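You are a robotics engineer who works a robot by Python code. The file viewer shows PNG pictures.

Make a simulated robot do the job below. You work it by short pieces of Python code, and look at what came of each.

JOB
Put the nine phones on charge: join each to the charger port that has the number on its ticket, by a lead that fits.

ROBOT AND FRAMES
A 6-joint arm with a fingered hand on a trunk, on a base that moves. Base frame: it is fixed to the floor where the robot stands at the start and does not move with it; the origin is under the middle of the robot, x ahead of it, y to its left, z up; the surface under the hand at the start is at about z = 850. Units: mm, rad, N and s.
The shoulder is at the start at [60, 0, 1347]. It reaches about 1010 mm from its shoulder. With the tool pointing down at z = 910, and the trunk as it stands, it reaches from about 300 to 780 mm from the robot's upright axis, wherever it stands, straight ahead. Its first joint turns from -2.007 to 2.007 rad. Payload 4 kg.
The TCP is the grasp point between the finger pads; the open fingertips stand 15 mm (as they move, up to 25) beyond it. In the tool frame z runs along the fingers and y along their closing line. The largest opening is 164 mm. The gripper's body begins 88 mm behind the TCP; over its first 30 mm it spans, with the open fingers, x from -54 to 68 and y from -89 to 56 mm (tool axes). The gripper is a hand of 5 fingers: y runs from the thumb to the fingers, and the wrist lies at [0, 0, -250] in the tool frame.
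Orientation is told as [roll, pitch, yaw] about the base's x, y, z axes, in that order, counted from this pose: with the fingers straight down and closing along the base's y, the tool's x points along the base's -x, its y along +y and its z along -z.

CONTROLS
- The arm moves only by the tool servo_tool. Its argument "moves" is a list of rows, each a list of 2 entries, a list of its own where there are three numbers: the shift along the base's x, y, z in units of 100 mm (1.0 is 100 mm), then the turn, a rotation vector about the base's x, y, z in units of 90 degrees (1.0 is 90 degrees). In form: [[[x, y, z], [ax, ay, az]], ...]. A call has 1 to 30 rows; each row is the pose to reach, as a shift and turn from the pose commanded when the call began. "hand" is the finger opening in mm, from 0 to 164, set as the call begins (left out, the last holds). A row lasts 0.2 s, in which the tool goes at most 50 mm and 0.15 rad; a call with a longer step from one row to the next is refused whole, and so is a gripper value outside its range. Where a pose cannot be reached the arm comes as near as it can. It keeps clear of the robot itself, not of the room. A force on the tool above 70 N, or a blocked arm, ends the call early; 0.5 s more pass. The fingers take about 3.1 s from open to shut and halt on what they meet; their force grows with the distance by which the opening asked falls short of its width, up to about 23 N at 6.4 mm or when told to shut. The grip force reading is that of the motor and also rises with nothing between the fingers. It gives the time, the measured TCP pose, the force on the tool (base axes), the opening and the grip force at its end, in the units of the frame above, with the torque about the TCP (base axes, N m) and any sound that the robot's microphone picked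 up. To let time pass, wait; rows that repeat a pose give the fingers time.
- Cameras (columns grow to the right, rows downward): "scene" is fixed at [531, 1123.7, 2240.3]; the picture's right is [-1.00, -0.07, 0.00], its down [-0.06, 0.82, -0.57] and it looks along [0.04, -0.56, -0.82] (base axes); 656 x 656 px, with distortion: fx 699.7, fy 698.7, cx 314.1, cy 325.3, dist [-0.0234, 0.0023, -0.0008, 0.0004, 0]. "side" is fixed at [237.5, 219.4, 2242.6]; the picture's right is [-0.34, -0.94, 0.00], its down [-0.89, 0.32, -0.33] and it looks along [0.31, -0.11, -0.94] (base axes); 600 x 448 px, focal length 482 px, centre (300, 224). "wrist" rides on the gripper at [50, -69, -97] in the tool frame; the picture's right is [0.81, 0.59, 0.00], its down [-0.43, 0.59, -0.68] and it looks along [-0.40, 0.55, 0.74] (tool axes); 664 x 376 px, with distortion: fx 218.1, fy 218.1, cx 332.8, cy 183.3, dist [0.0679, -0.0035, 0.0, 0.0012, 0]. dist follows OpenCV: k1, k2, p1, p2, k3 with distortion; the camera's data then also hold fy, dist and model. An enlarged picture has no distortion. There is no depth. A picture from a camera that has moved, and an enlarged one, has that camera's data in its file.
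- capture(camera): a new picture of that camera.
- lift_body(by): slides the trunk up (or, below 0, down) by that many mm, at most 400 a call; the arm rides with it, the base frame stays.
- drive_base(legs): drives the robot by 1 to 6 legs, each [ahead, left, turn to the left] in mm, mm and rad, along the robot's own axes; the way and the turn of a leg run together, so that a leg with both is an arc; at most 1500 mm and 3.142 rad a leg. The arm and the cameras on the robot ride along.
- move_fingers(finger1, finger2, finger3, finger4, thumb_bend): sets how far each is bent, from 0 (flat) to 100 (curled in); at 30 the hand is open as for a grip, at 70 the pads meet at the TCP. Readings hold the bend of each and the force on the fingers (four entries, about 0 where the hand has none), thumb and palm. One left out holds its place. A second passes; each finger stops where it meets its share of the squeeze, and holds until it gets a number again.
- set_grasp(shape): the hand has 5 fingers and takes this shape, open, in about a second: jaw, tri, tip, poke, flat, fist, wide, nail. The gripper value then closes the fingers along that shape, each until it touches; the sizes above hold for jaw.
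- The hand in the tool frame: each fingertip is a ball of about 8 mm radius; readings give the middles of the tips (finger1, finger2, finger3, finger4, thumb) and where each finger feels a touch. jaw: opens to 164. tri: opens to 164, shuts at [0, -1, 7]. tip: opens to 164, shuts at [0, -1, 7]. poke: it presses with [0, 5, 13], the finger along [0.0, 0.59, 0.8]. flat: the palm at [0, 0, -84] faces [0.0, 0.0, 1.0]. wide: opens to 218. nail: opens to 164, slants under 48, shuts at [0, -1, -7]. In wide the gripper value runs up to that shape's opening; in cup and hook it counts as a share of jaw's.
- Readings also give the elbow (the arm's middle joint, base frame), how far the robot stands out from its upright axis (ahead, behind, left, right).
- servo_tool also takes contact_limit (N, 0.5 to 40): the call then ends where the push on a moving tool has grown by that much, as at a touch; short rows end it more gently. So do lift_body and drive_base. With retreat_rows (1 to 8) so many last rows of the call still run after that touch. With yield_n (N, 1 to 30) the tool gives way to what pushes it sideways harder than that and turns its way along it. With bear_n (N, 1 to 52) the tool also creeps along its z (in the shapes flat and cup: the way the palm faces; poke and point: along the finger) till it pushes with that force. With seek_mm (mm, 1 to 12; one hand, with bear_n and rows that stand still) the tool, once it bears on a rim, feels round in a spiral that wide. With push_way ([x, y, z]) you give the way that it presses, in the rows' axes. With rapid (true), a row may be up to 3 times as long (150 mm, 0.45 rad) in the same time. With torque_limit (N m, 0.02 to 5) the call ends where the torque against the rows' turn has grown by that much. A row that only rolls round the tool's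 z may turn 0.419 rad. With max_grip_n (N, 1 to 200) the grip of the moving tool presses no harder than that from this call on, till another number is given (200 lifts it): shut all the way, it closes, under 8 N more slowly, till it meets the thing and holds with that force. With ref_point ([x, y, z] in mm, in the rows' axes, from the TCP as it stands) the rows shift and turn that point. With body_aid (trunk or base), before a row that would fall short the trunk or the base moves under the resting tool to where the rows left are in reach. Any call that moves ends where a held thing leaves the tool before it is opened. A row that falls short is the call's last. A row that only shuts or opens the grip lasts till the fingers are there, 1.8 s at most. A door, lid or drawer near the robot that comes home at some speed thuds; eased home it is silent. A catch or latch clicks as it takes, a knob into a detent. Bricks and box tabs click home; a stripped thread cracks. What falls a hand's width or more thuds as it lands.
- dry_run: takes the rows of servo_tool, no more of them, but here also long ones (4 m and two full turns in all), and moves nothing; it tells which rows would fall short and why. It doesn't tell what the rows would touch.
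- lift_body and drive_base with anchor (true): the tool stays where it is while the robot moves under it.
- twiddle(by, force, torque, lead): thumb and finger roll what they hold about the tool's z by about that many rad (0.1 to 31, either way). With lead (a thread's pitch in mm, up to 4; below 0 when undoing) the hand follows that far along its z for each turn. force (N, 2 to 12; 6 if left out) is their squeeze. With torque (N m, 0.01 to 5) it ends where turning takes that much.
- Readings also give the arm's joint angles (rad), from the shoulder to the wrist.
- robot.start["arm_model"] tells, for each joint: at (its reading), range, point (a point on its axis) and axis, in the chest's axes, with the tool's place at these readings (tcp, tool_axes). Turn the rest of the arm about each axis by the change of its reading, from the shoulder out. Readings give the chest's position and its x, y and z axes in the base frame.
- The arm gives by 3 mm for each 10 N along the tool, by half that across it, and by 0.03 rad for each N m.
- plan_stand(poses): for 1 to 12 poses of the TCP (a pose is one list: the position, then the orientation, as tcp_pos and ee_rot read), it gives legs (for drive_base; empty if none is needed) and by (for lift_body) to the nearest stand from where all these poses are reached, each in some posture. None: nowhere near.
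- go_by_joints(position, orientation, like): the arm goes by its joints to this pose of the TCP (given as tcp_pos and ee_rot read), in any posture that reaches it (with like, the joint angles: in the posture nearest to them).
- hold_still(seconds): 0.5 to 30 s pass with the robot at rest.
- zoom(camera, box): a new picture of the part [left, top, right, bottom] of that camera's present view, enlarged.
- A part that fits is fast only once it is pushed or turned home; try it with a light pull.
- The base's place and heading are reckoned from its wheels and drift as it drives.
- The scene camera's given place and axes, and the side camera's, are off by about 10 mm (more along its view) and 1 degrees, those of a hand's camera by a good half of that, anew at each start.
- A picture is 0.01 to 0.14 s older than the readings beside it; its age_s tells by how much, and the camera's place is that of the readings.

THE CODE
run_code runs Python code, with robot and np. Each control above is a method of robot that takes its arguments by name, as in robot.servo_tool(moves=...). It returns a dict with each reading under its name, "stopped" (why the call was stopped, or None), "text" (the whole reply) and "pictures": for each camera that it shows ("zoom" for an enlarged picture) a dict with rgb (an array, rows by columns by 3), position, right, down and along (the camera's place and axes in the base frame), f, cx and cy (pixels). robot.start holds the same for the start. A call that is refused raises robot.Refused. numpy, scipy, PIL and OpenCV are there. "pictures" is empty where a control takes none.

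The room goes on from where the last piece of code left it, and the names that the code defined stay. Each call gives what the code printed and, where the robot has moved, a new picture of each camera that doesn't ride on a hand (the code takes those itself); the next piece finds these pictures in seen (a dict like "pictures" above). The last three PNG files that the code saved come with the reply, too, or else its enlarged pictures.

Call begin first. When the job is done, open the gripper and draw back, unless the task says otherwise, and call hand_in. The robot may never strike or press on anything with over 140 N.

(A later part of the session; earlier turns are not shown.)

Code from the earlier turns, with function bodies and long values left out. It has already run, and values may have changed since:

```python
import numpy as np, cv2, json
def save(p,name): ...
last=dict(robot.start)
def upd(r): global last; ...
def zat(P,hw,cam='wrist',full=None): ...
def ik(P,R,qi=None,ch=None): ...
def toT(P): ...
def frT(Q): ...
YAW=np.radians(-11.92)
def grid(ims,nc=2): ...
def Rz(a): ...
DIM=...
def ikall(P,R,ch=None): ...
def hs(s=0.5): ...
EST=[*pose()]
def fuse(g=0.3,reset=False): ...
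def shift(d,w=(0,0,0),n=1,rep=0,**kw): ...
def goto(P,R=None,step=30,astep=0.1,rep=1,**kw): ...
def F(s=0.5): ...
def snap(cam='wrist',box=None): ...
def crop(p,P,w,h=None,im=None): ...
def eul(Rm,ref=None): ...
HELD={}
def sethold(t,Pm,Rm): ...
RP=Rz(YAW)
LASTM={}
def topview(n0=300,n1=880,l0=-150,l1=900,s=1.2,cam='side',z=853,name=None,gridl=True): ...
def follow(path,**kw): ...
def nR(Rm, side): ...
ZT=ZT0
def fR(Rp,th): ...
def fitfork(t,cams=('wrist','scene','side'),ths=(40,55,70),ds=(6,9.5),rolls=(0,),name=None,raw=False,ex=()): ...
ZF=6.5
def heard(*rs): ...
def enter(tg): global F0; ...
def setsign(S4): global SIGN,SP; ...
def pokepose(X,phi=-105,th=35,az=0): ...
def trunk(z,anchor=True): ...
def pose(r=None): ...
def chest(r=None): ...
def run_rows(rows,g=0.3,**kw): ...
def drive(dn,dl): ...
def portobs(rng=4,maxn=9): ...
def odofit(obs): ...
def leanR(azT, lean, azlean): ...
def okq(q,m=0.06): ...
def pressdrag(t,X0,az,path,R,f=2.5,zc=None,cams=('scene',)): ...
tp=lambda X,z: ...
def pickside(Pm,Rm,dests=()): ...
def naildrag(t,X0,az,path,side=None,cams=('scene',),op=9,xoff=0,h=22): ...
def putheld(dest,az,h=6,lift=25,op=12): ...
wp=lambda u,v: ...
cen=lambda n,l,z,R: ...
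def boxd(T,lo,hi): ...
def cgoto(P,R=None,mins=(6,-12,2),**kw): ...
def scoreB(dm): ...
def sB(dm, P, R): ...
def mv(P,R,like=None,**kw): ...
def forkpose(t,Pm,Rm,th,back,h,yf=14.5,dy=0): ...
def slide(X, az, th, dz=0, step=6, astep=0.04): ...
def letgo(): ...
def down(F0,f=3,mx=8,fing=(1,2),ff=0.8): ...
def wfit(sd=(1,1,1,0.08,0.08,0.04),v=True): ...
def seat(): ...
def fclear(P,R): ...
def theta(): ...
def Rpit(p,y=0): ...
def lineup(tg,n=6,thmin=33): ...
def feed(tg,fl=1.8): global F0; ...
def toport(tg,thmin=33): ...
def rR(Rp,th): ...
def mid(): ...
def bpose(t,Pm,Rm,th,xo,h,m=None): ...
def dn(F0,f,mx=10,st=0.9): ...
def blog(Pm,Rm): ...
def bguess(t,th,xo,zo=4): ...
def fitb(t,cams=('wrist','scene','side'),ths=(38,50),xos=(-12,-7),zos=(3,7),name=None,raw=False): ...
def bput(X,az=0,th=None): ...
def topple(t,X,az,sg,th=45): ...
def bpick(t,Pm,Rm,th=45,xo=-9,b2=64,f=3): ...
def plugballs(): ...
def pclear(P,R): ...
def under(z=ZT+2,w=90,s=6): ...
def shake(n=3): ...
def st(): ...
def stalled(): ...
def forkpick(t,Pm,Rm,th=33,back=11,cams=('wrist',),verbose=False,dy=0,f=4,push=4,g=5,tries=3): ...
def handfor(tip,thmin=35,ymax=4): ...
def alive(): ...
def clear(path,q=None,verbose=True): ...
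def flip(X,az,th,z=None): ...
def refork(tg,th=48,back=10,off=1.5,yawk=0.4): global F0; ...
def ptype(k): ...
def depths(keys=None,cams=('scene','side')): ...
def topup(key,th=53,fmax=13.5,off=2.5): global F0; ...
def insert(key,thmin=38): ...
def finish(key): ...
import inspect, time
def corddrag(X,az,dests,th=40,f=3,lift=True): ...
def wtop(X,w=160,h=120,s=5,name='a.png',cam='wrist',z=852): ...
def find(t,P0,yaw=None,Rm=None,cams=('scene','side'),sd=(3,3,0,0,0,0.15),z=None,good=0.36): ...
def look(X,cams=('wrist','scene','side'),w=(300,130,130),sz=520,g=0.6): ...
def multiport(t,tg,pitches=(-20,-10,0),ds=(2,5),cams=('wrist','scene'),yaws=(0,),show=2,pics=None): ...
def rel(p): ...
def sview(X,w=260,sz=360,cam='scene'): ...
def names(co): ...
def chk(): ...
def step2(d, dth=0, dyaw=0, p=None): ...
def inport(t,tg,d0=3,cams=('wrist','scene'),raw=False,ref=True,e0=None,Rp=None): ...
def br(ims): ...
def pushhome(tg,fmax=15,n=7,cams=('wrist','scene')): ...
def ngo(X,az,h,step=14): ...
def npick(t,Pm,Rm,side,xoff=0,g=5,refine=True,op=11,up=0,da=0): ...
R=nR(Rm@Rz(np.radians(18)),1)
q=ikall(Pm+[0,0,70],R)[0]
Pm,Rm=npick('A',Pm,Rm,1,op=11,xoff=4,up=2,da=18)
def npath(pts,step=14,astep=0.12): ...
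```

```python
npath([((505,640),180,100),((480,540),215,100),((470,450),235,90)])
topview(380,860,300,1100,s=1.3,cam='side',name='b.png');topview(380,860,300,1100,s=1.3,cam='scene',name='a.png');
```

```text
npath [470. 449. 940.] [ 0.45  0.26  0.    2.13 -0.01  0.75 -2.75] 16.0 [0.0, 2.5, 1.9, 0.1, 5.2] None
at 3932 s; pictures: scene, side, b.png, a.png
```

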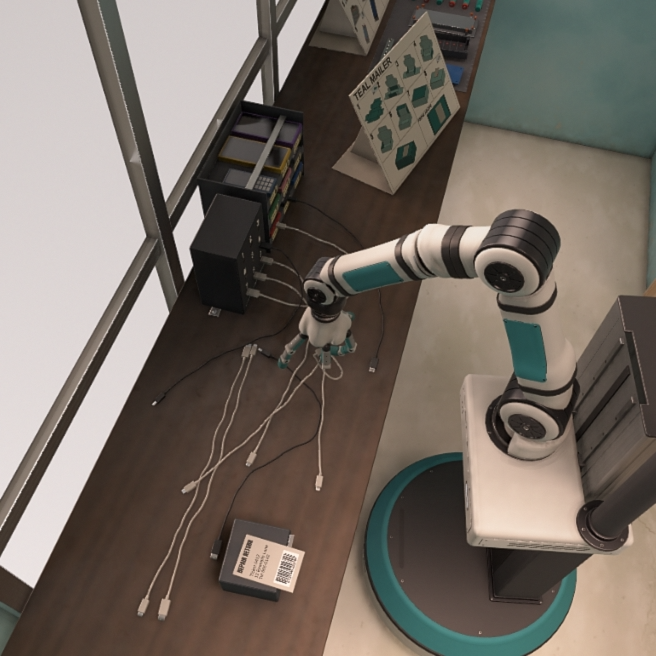

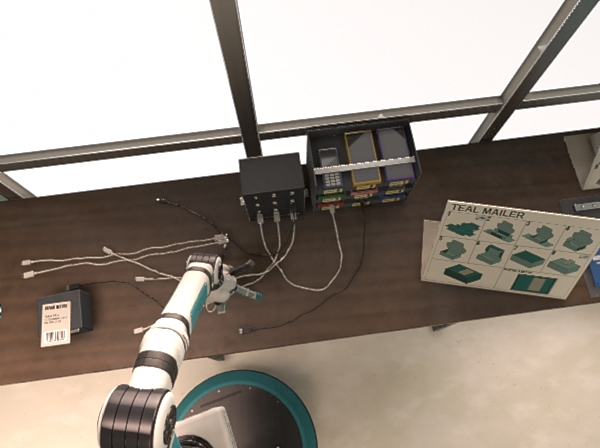

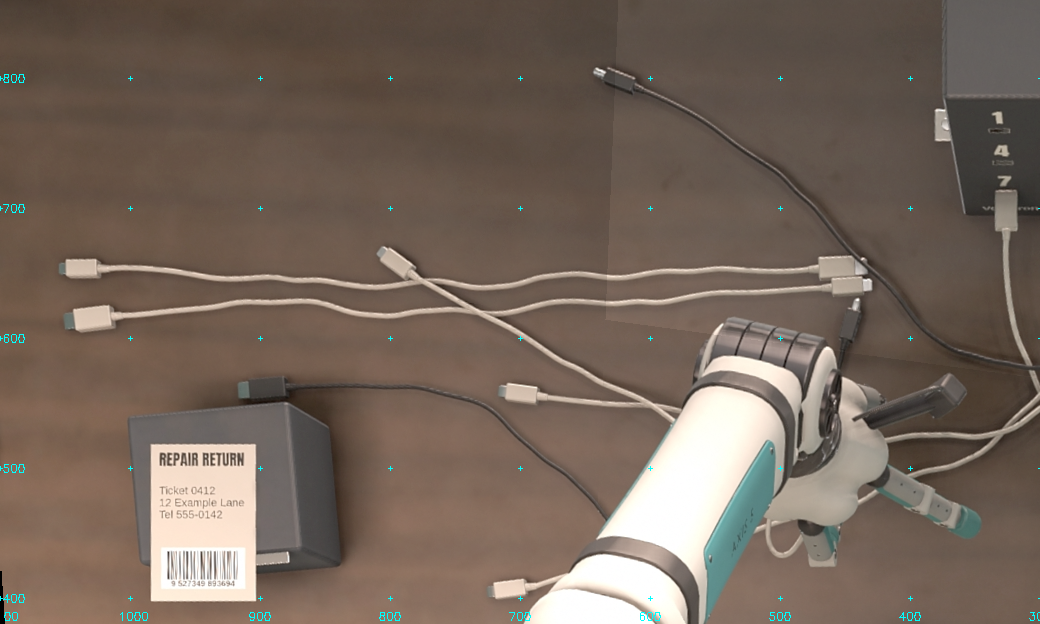

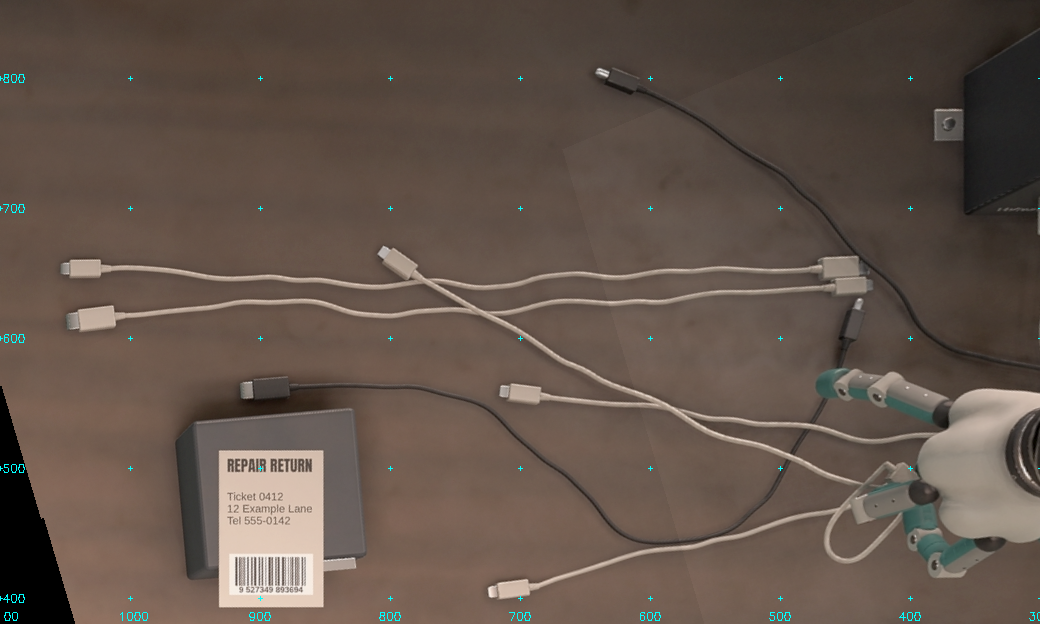

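```python
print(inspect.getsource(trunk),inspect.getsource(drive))
npath([((530,560),200,170),((570,640),170,200)])
trunk(1130+260);hs();print(toT(EST[0]),last['finger forces'],last['grip_width'])
f=snap('scene');c=EST[0]-[0,0,200];save(cv2.resize(crop(zat(c,200,'scene'),c,600),(700,700)),'a.png')
```

```text
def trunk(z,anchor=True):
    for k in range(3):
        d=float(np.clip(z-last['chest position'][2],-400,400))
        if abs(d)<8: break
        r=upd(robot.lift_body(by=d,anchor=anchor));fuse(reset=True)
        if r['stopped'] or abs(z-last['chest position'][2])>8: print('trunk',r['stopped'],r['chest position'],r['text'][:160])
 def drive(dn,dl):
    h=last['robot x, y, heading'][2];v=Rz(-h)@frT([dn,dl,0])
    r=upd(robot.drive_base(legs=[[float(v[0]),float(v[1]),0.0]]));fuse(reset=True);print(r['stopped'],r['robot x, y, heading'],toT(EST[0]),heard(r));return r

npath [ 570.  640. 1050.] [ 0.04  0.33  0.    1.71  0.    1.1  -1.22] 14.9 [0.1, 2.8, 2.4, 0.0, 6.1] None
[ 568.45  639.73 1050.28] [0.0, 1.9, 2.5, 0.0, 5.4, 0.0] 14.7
at 3941 s; pictures: scene, side, a.png
```

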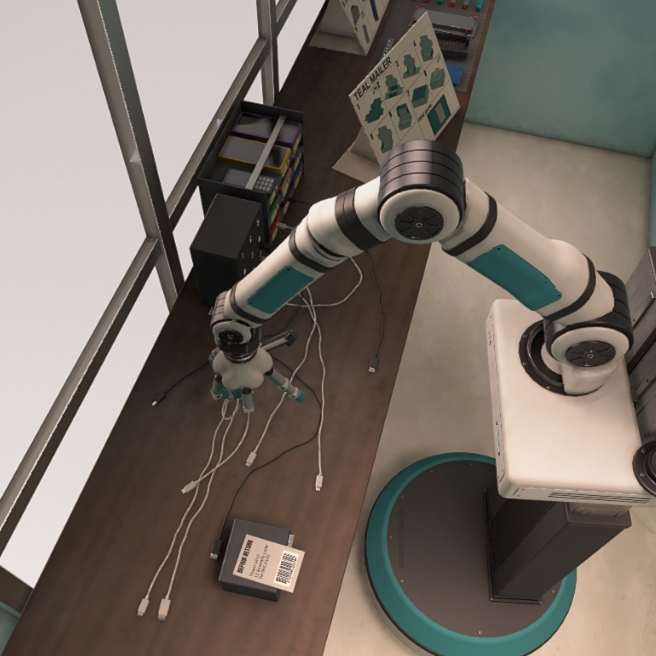

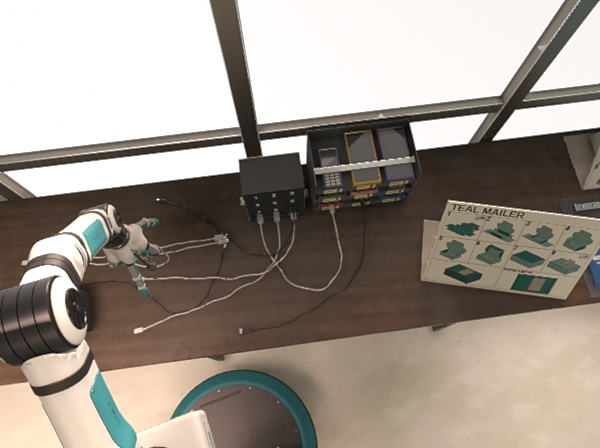

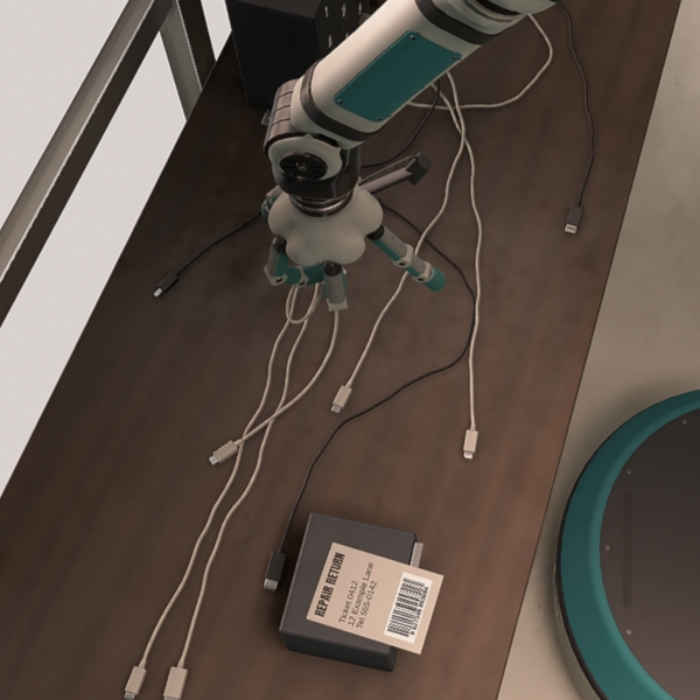

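```python
npath([((620,700),160,310),((660,750),150,430)],step=12)
hs(1.0)
def hang(name='a.png'):
    c=EST[0]-[0,0,200];ims=[cv2.resize(crop(zat(c,170,k),c,600),(640,640)) for k in('scene','side')];save(np.hstack(br(ims)),name)
hang()
```

```text
STOP stopped in row 16: the held thing left the tool; the commanded pose is now the measured one
npath [ 627.  709. 1179.] [-0.05  0.68  0.    1.53 -0.    0.93 -0.92] 11.5 [0.0, 0.0, 1.4, 0.0, 2.6] stopped in row 16: the held thing left the tool; the commanded pose is now the measured one
at 3947 s; pictures: scene, side, a.png
```

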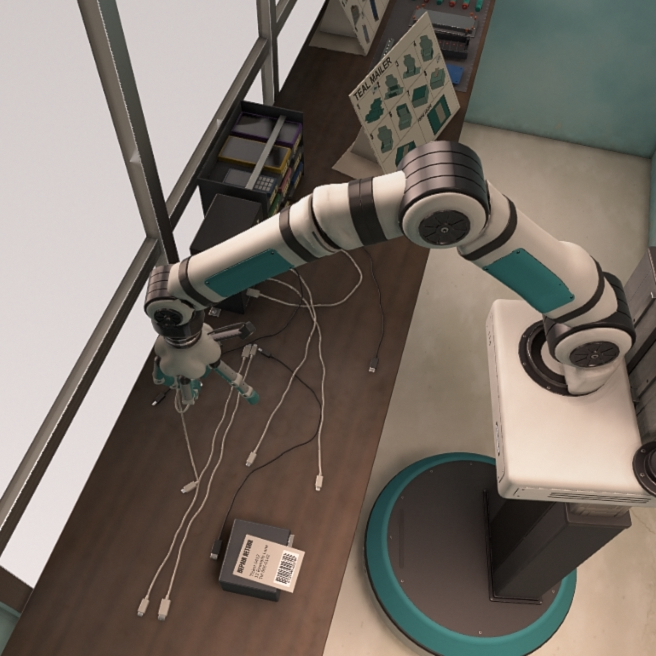

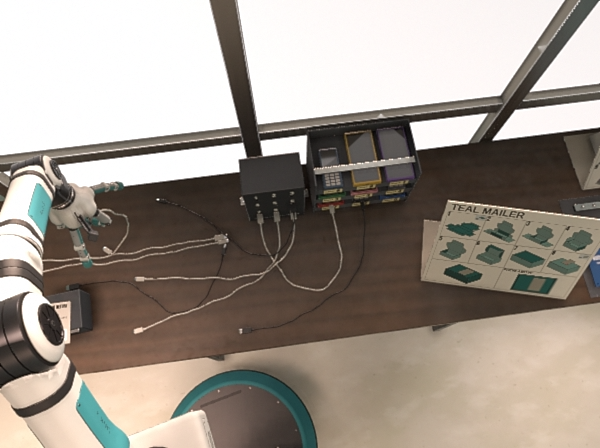

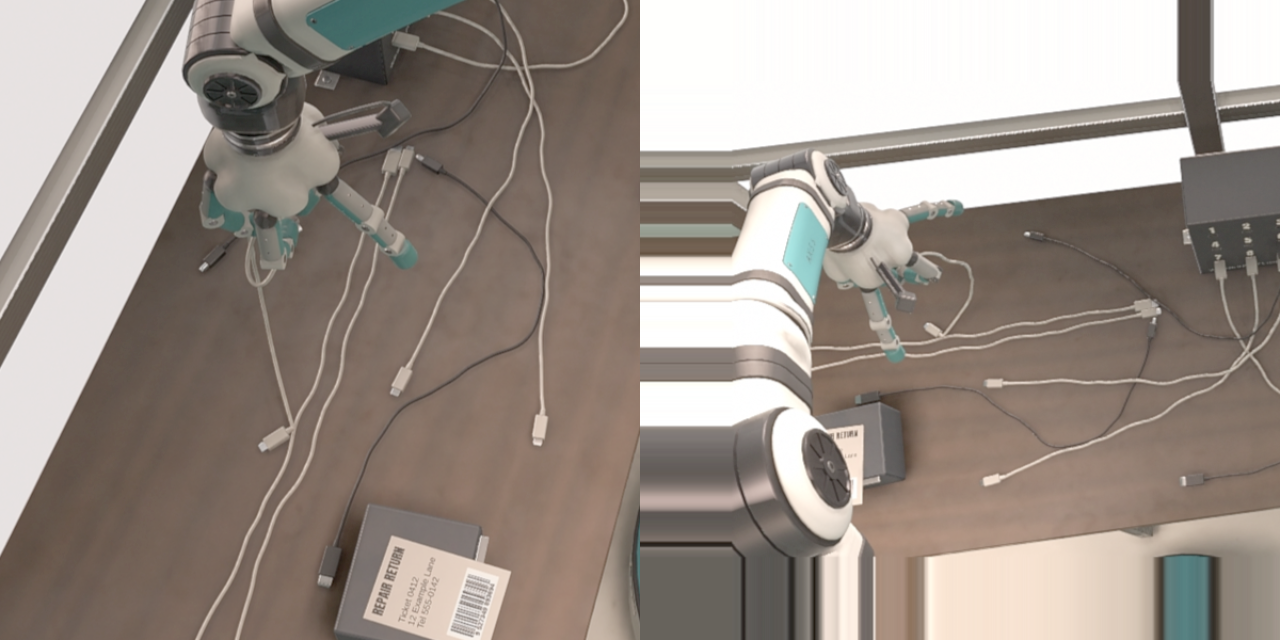

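```python
hs();print(last['grip_width'],last['finger forces'],last['bend'],last['fingertips'],last['touch'])
save(np.hstack(look(EST[0]-[0,0,5],w=(370,400,400))),'a.png');save(snap('wrist')['rgb'],'b.png')
```

```text
11.3 [0.0, 0.0, 2.1, 0.0, 3.3, 0.0] [19.0, 74.0, 71.0, 19.0, 62.0] [[99.3, -32.5, 0.3], [8.3, 10.2, -8.4], [-8.4, 14.1, -5.9], [-99.6, -32.2, 0.0], [-0.3, -12.8, -7.4]] [None, None, [-10.4, 7.1, 1.1], None, [-6.0, -7.9, 0.4]]
at 3947 s; pictures: scene, side, a.png, b.png
```

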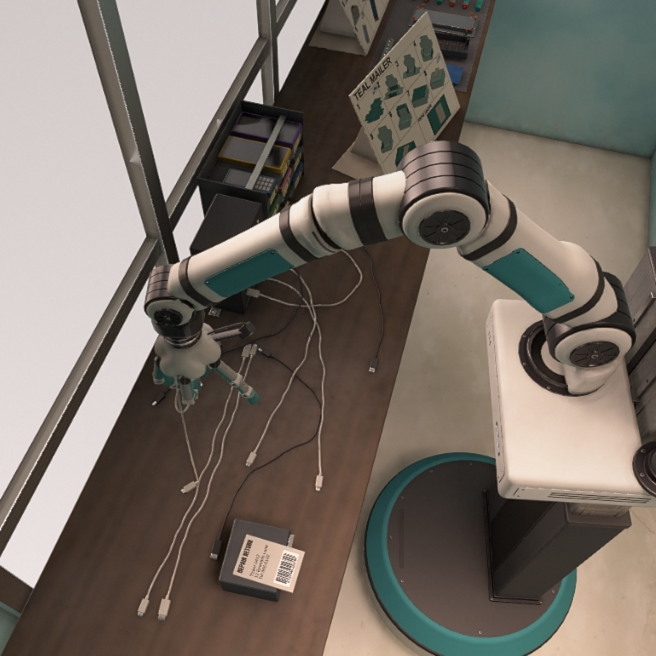

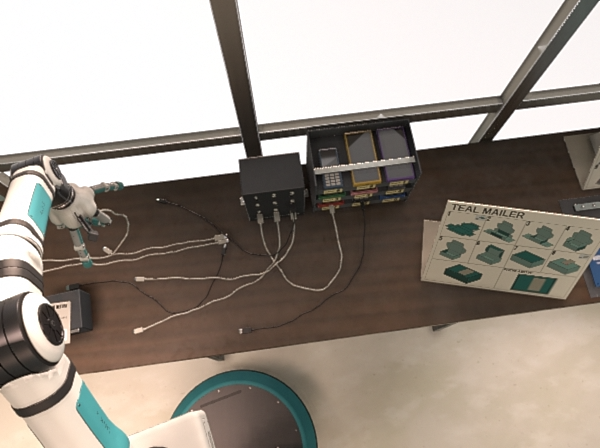

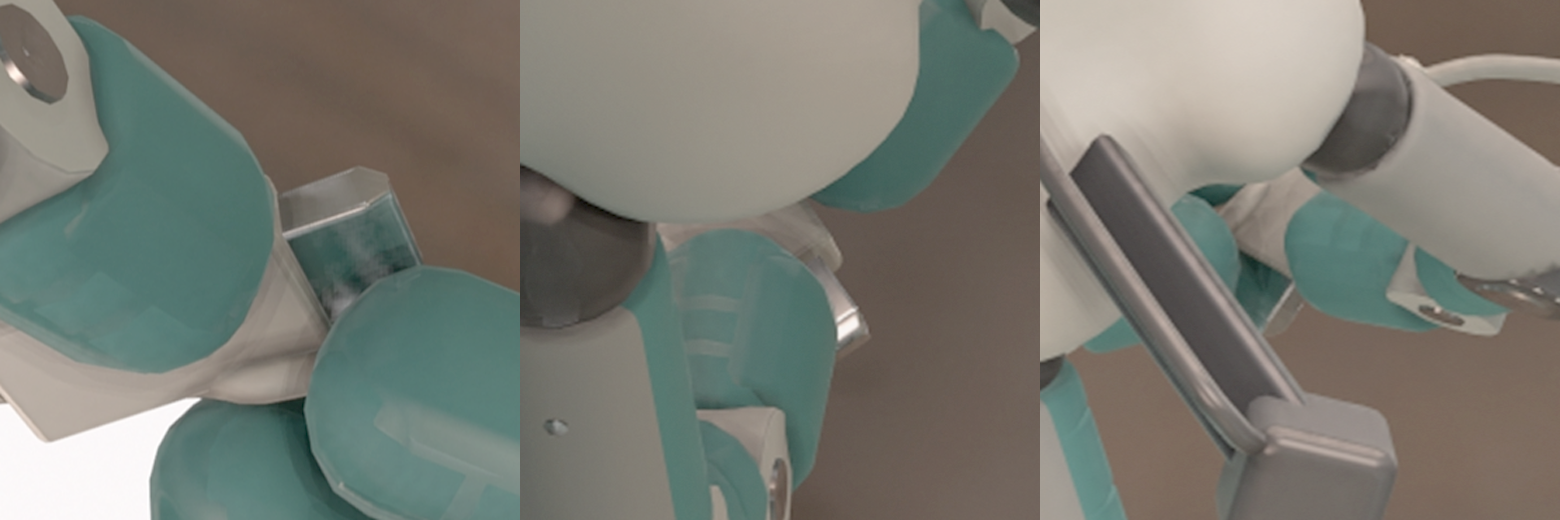

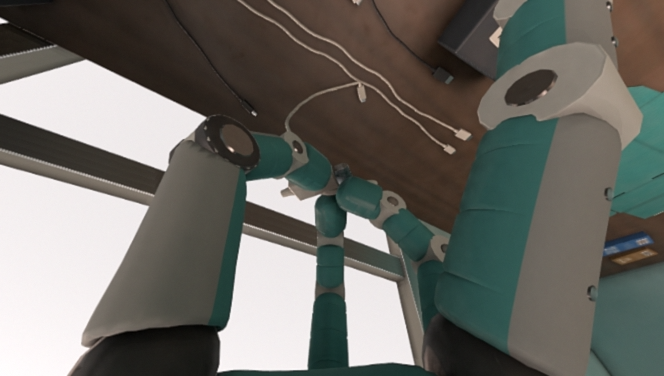

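```python
zl=None
for z_ in range(880,1100,10):
    q,e=ik(frT([705,640,z_]),EST[1],np.array(last['joint angles']))
    if e<0.5 and okq(q,0.02) and q[3]>0.45: zl=z_;break
print(zl,q.round(2))
d=frT([705,640,zl])-EST[0];n=int(np.linalg.norm(d)/44)+1
r=shift(d,n=n,rep=0);print(r['stopped'],last['grip_width'],last['finger forces'])
r=upd(robot.lift_body(by=-(zl-868)));fuse(reset=True);print(r['stopped'],toT(EST[0]),last['grip_width'],last['finger forces'],heard(r))
save(np.hstack(look(EST[0]-[0,0,5],w=(370,500,500))),'a.png');topview(480,860,400,1100,s=1.4,cam='side',name='b.png');
```

```text
880 [ 0.08  1.45  0.    0.93 -0.    0.77 -1.05]
None 9.5 [0.1, 0.0, 6.1, 0.1, 6.1, 0.0]
None [703.9  640.84 868.48] 9.4 [0.0, 0.0, 4.1, 0.0, 4.0, 0.0] []
at 3950 s; pictures: scene, side, a.png, b.png
```

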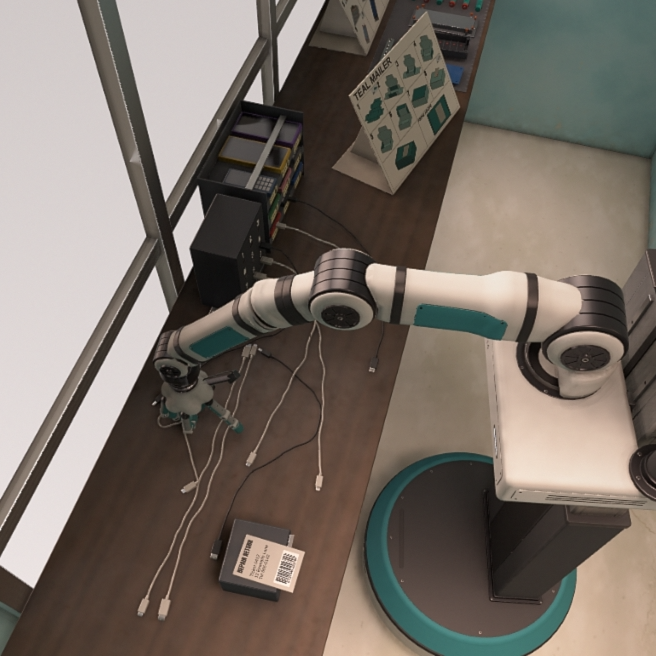

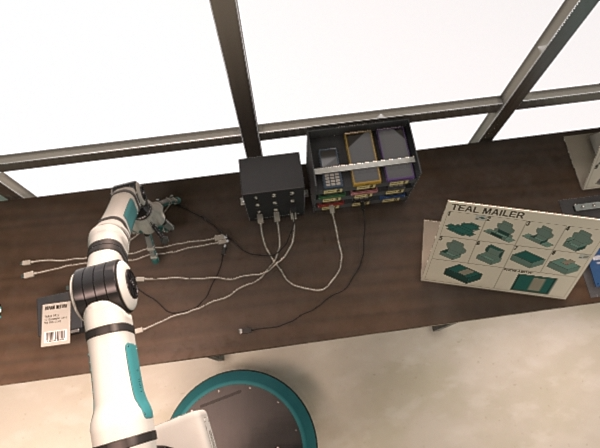

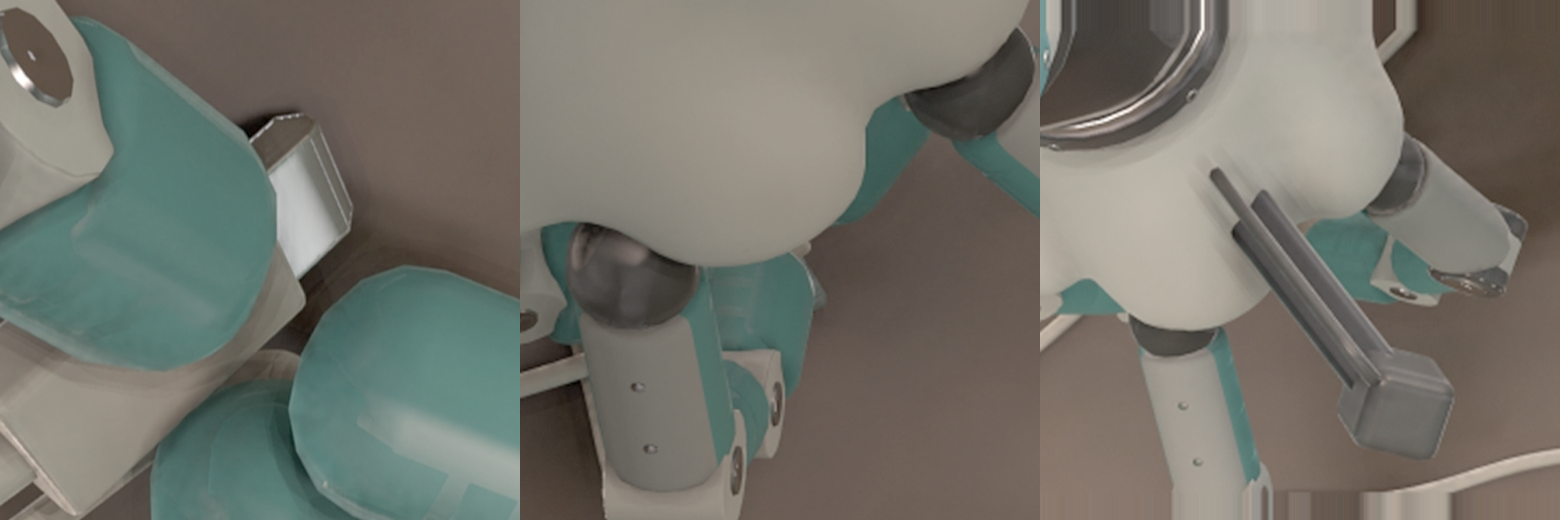

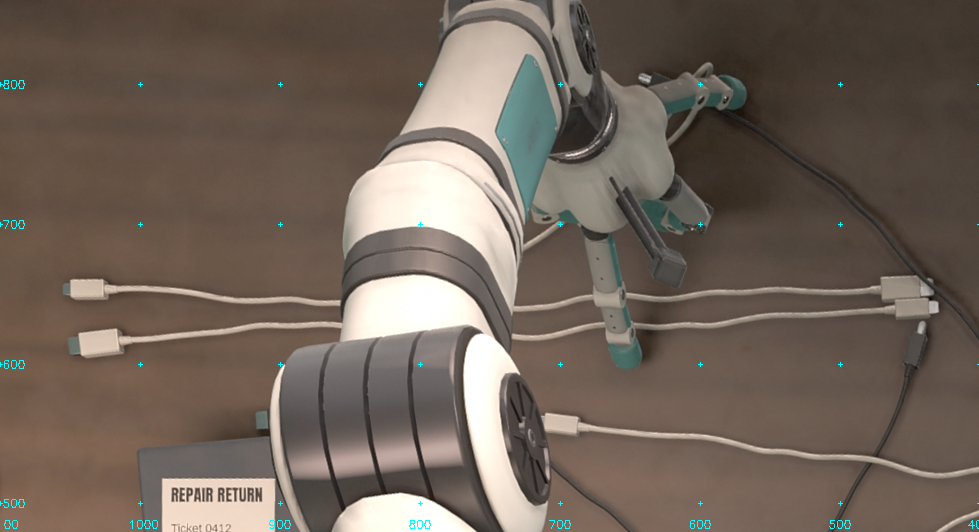

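```python
shift([0,0,-4],rep=1);shift([0,0,0],rep=2,hand=30,max_grip_n=5);shift([0,0,100],n=5,rep=1);HELD.clear();hs()
trunk(1130)
mv(frT([520,330,1080]),nR(RP@Rz(np.radians(180)),1));hs()
topview(380,870,300,1100,s=1.5,cam='side',name='b.png');topview(380,870,300,1100,s=1.5,cam='scene',name='a.png');
```

```text
clear [223. 120.   1.] [ 0.65  0.28  0.    1.71  0.    1.15 -2.  ]
Traceback (most recent call last):
  File "code287", line 3, in <module>
    mv(frT([520,330,1080]),nR(RP@Rz(np.radians(180)),1));hs()
    ~~^^^^^^^^^^^^^^^^^^^^^^^^^^^^^^^^^^^^^^^^^^^^^^^^^^
  File "code180", line 4, in mv
    r=move(P,R,like=q,**kw)
  File "code120", line 10, in move
    if any(a<b for a,b in zip(m,mins)): print('clear',np.round(m),np.round(q,2));raise RuntimeError('too close')
                                                                                 ^^^^^^^^^^^^^^^^^^^^^^^^^^^^^^^
RuntimeError: too close
at 3959 s; pictures: scene, side
```

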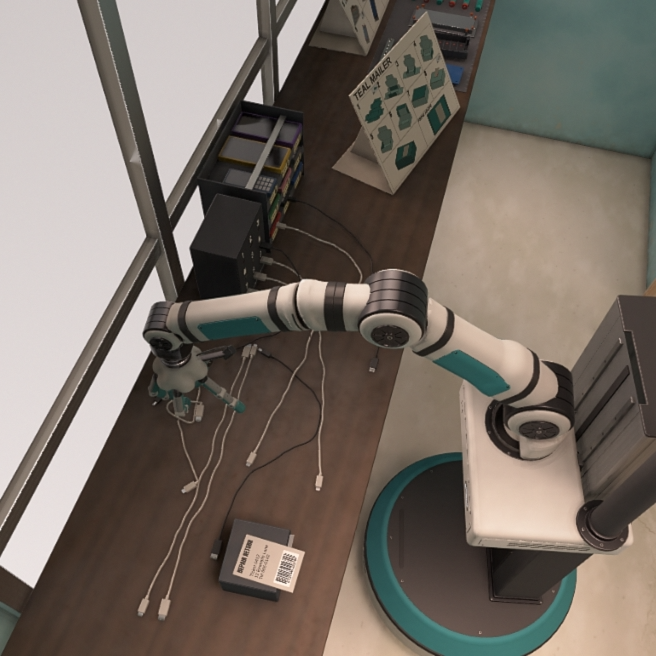

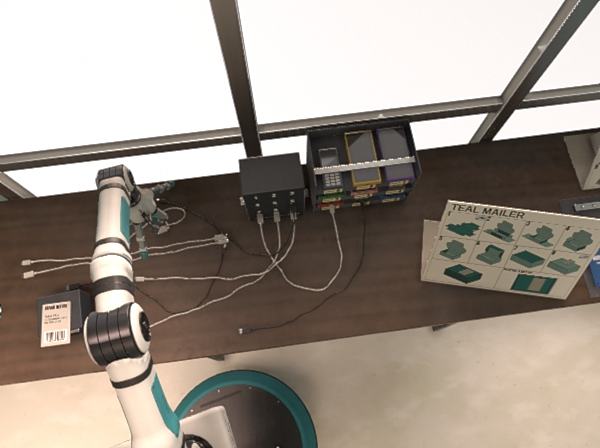

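```python
def park(l=300):
    R=vR_=nR(RP@Rz(np.radians(200)),1);P=frT([420,l,1060])
    R2=nR(RP@Rz(np.radians(200)),-1);qa=np.array(last['joint angles'])
    c=[(np.abs(q-qa)@[2,2,0,2,1,1,0.6],k,q) for k,Rr in enumerate((R,R2)) for q in ikall(P,Rr)];_,k,q=min(c,key=lambda x:x[0])
    mv(P,(R,R2)[k],like=q);hs()
park()
topview(380,870,300,1100,s=1.5,cam='side',name='b.png');topview(380,870,300,1100,s=1.5,cam='scene',name='a.png');
```

```text
at 3964 s; pictures: scene, side, b.png, a.png
```

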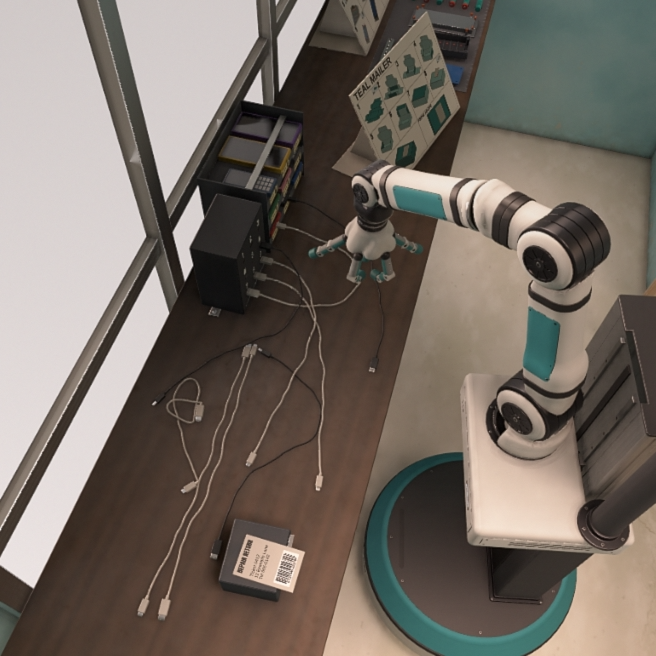

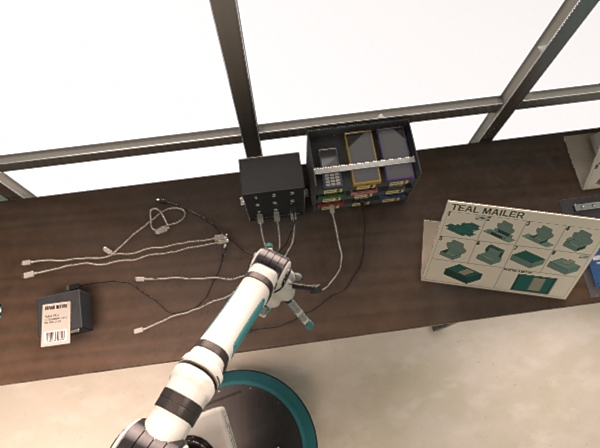

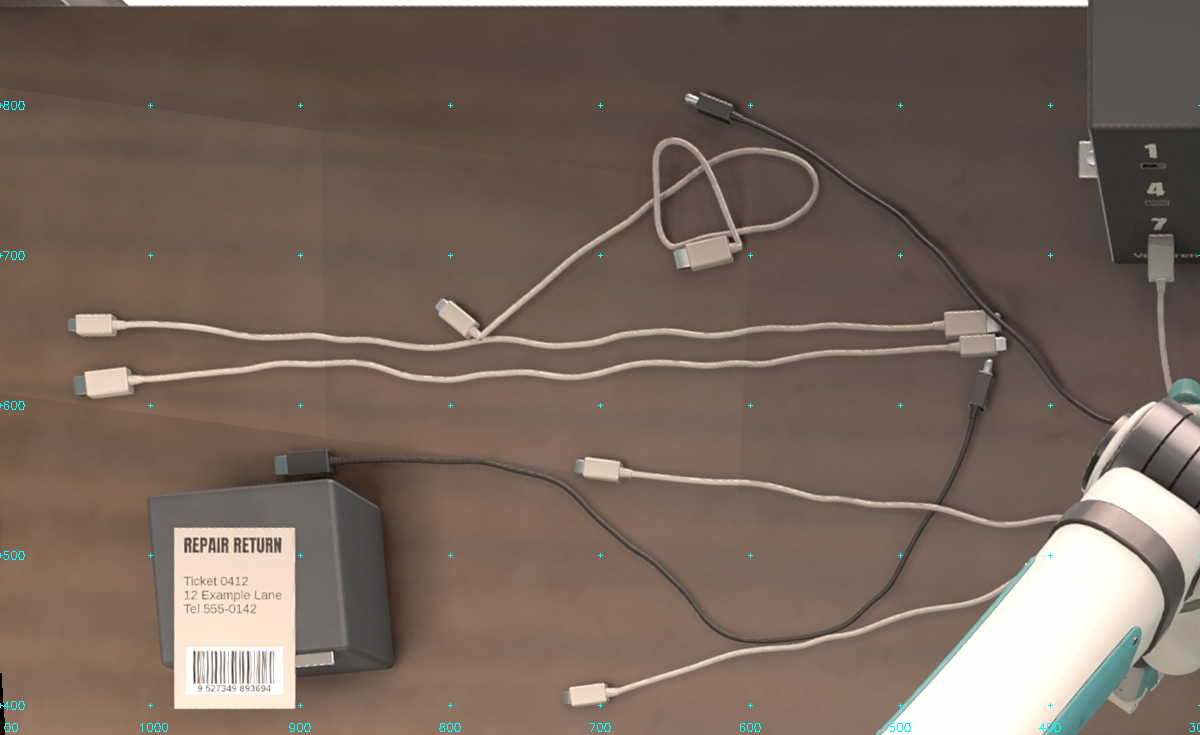

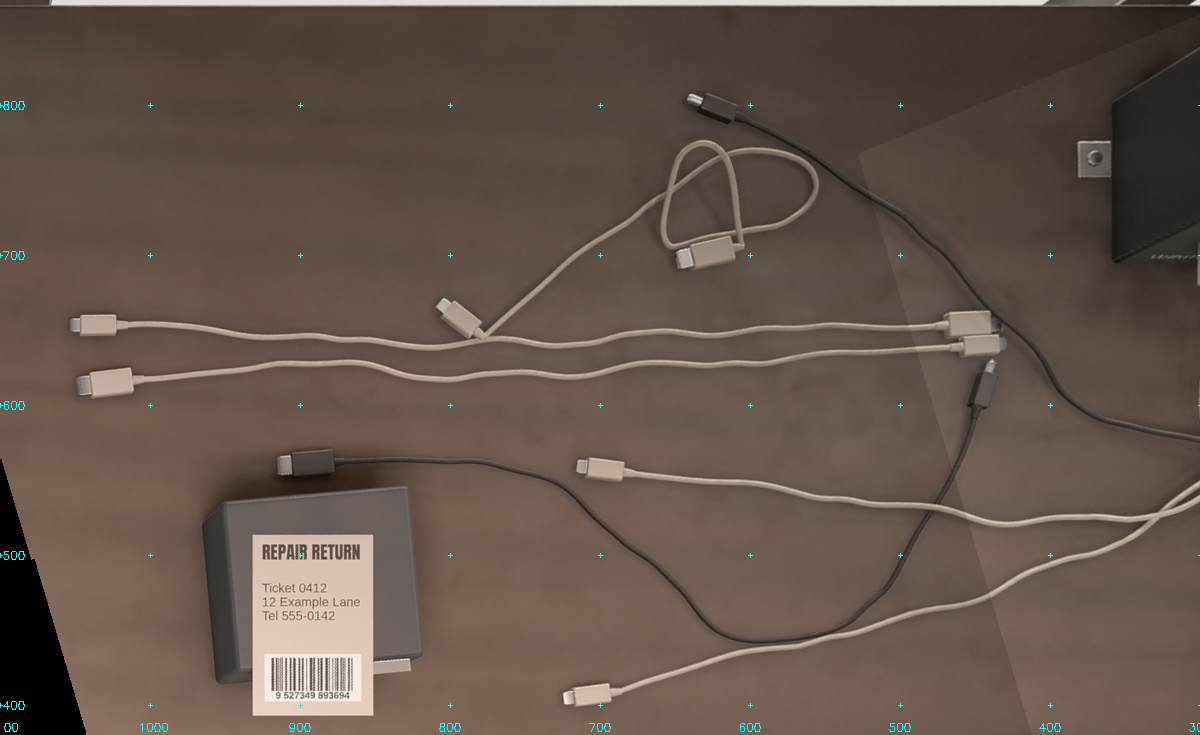

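```python
upd(robot.set_grasp(shape='tri'));shift([0,0,0],rep=1,hand=19,max_grip_n=5)
R=fR(RP@Rz(np.radians(-84)),40);P=frT([625,590,ZT+70])-R@[0,14.5,ZF]
q=min(ikall(P,R),key=lambda q:abs(q[4]+0.7));print(q.round(2))
mv(P,R,like=q);cgoto(P+frT([0,20,-30]),R);hs()
wtop((630,560));
```

```text
[-0.11  0.74  0.    1.56 -0.75  1.16 -0.92]
at 3974 s; pictures: scene, side, a.png
```

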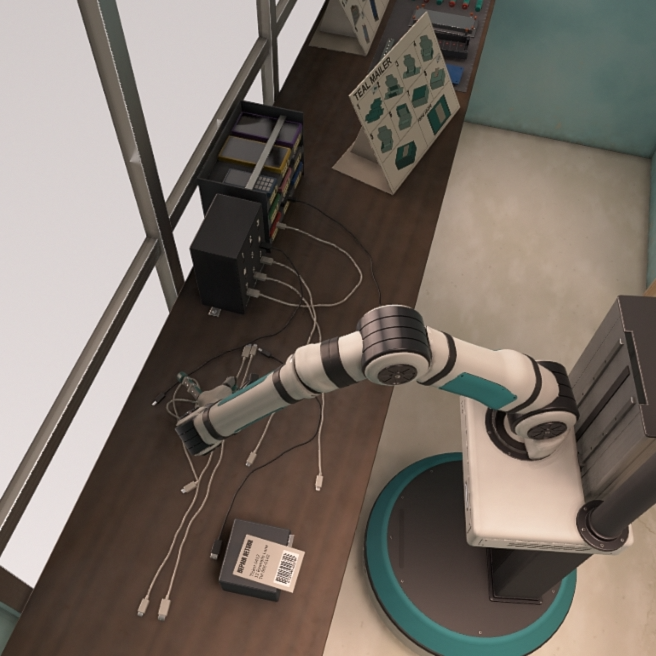

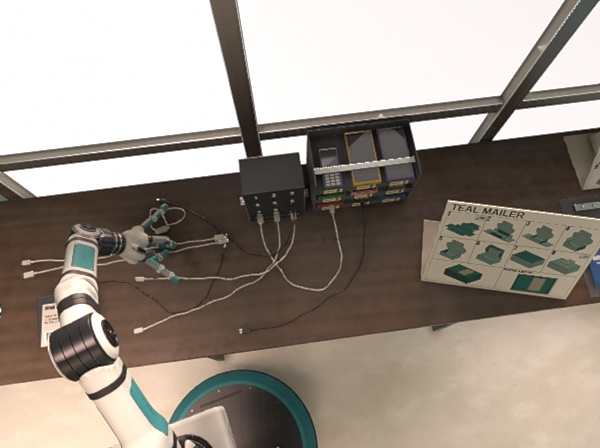

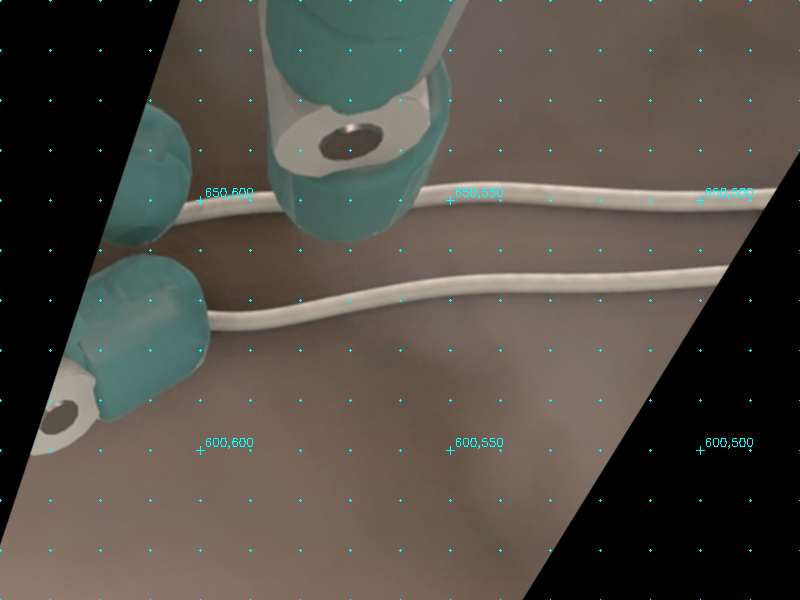

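```python
corddrag((626.5,580),-84,[(618,615),(594,628)])
cgoto(EST[0]+frT([5,-45,10]),step=15);hs()
wtop((615,520));topview(480,760,350,1100,s=1.5,cam='scene',name='b.png');
```

```text
[0.0, 69.0, 69.0, 0.0, 69.0] [[7.5, 8.0, 6.3], [-6.6, 7.7, 6.2]] [-0.5, -11.2, 6.8] [4.1, 3.8] 0.0 6.1
    [0.0, 69.0, 69.0, 0.0, 69.0] [[4.7, 8.6, 6.2], [-6.4, 8.4, 6.4]] [-0.5, -11.2, 6.8] [4.2, 4.4] 0.0 6.5
    [0.0, 68.0, 68.0, 0.0, 69.0] [[7.0, 9.3, 5.7], [-6.3, 9.1, 5.3]] [-0.5, -11.2, 6.8] [3.8, 3.6] 0.0 6.5
at 4005 s; pictures: scene, side, a.png, b.png
```

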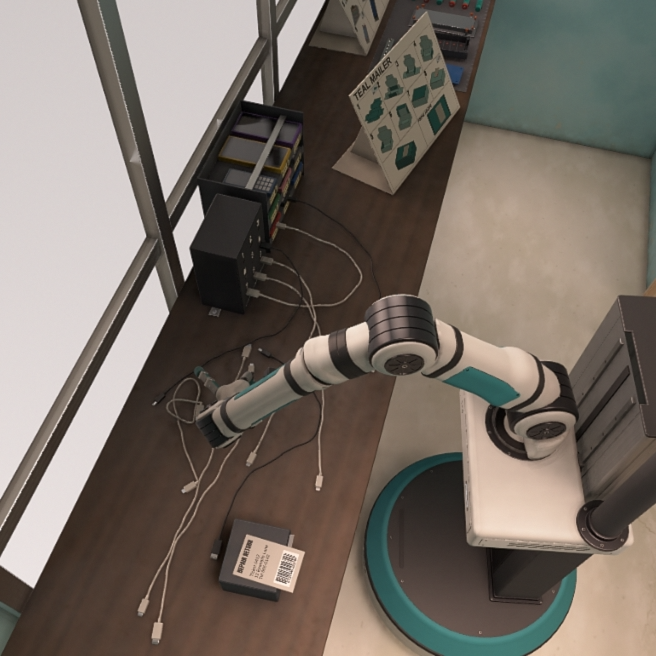

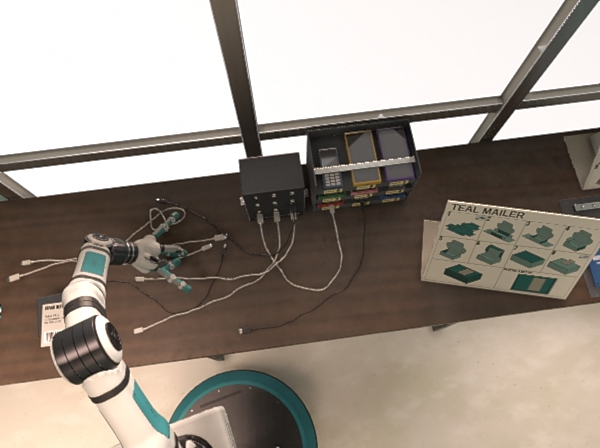

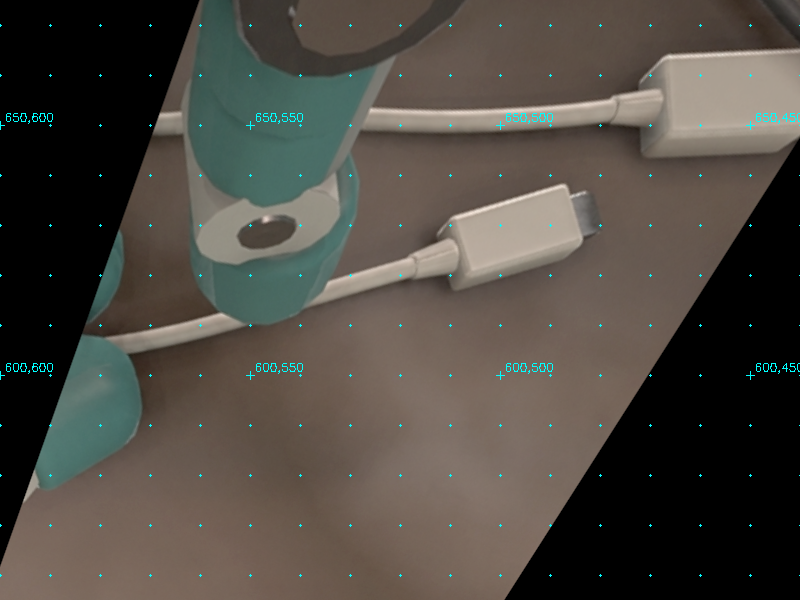

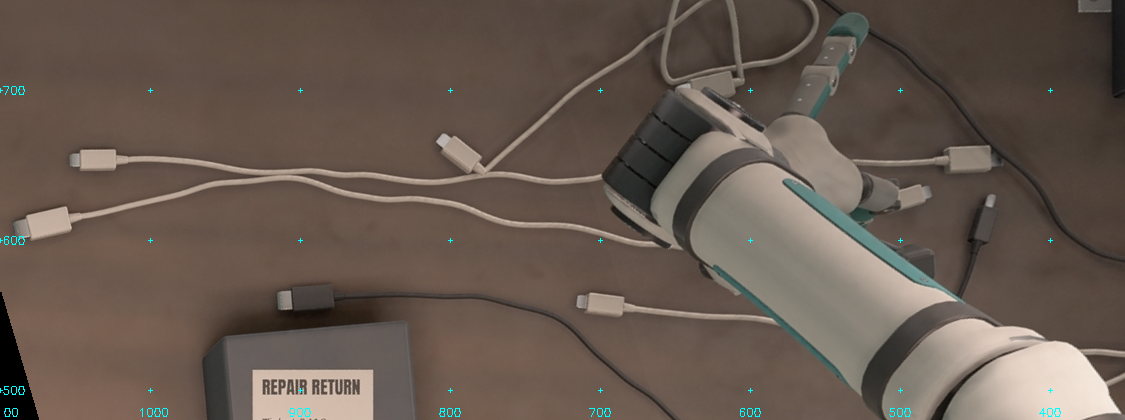

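```python
def pickcheck(t,Pm,Rm,back=10,dy=0,cams=('wrist','scene','side'),th=33):
    Pm,Rm=forkpick(t,Pm,Rm,back=back,dy=dy,th=th);ims=list(LASTM['pick']);print('stalled',stalled())
    if stalled():
        shift([0,0,14],n=3,rep=1);hs();st()
        ims+=fitfork(t,cams=cams,ths=(32,44,56),ds=(9.5,));seat()
    save(grid(br(ims)),'a.png');return Pm,Rm
Pm,Rm,ims=find('C',frT([627,497,854]),yaw=YAW+np.radians(-74),cams=('wrist',),sd=(3,3,0,0,0,0.1))
Pm,Rm=pickcheck('C',Pm,Rm)
```

```text
find C [626.46 499.34 853.5 ] [  0.    0.  -73.4] 0.5 2
find C [626.22 497.17 853.5 ] [  0.    0.  -73.7] 0.56 2
b [70.0, 70.0, 67.0] f [1.0, 1.2, 0.0] tips [[-13.7, -7.4, 6.3], [-12.5, 7.2, 4.8], [-0.4, 0.6, 16.0]] touch [[-11.2, -1.8, 0.1], [-12.3, 2.1, 1.9], None] F [-0.5 -0.3  0.5]
    [18.0, 70.0, 70.0, 24.0, 67.0] [[7.4, 7.6, 4.0], [-7.2, 7.4, 5.9]] [-0.6, -8.8, 3.2] [1.0, 1.2] 5.1 13.5
stalled True
    [18.0, 70.0, 70.0, 24.0, 67.0] [[7.4, 7.6, 4.0], [-7.2, 7.4, 5.9]] [-0.6, -8.8, 3.2] [1.3, 1.1] 4.5 13.5
[0.5, 0.49, 0.44]
held [ 1.5 -7.6 17.8] rear [ 1.9  2.3 11. ] theta 34.7 rel rpy [10.9  0.   2. ] world [ 10.9   1.5 -71.6] 0.5
   fingers behind face 7.6, above axis 1.5, side -2.4 [1.3, 1.1]
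at 4034 s; pictures: scene, side, a.png
```

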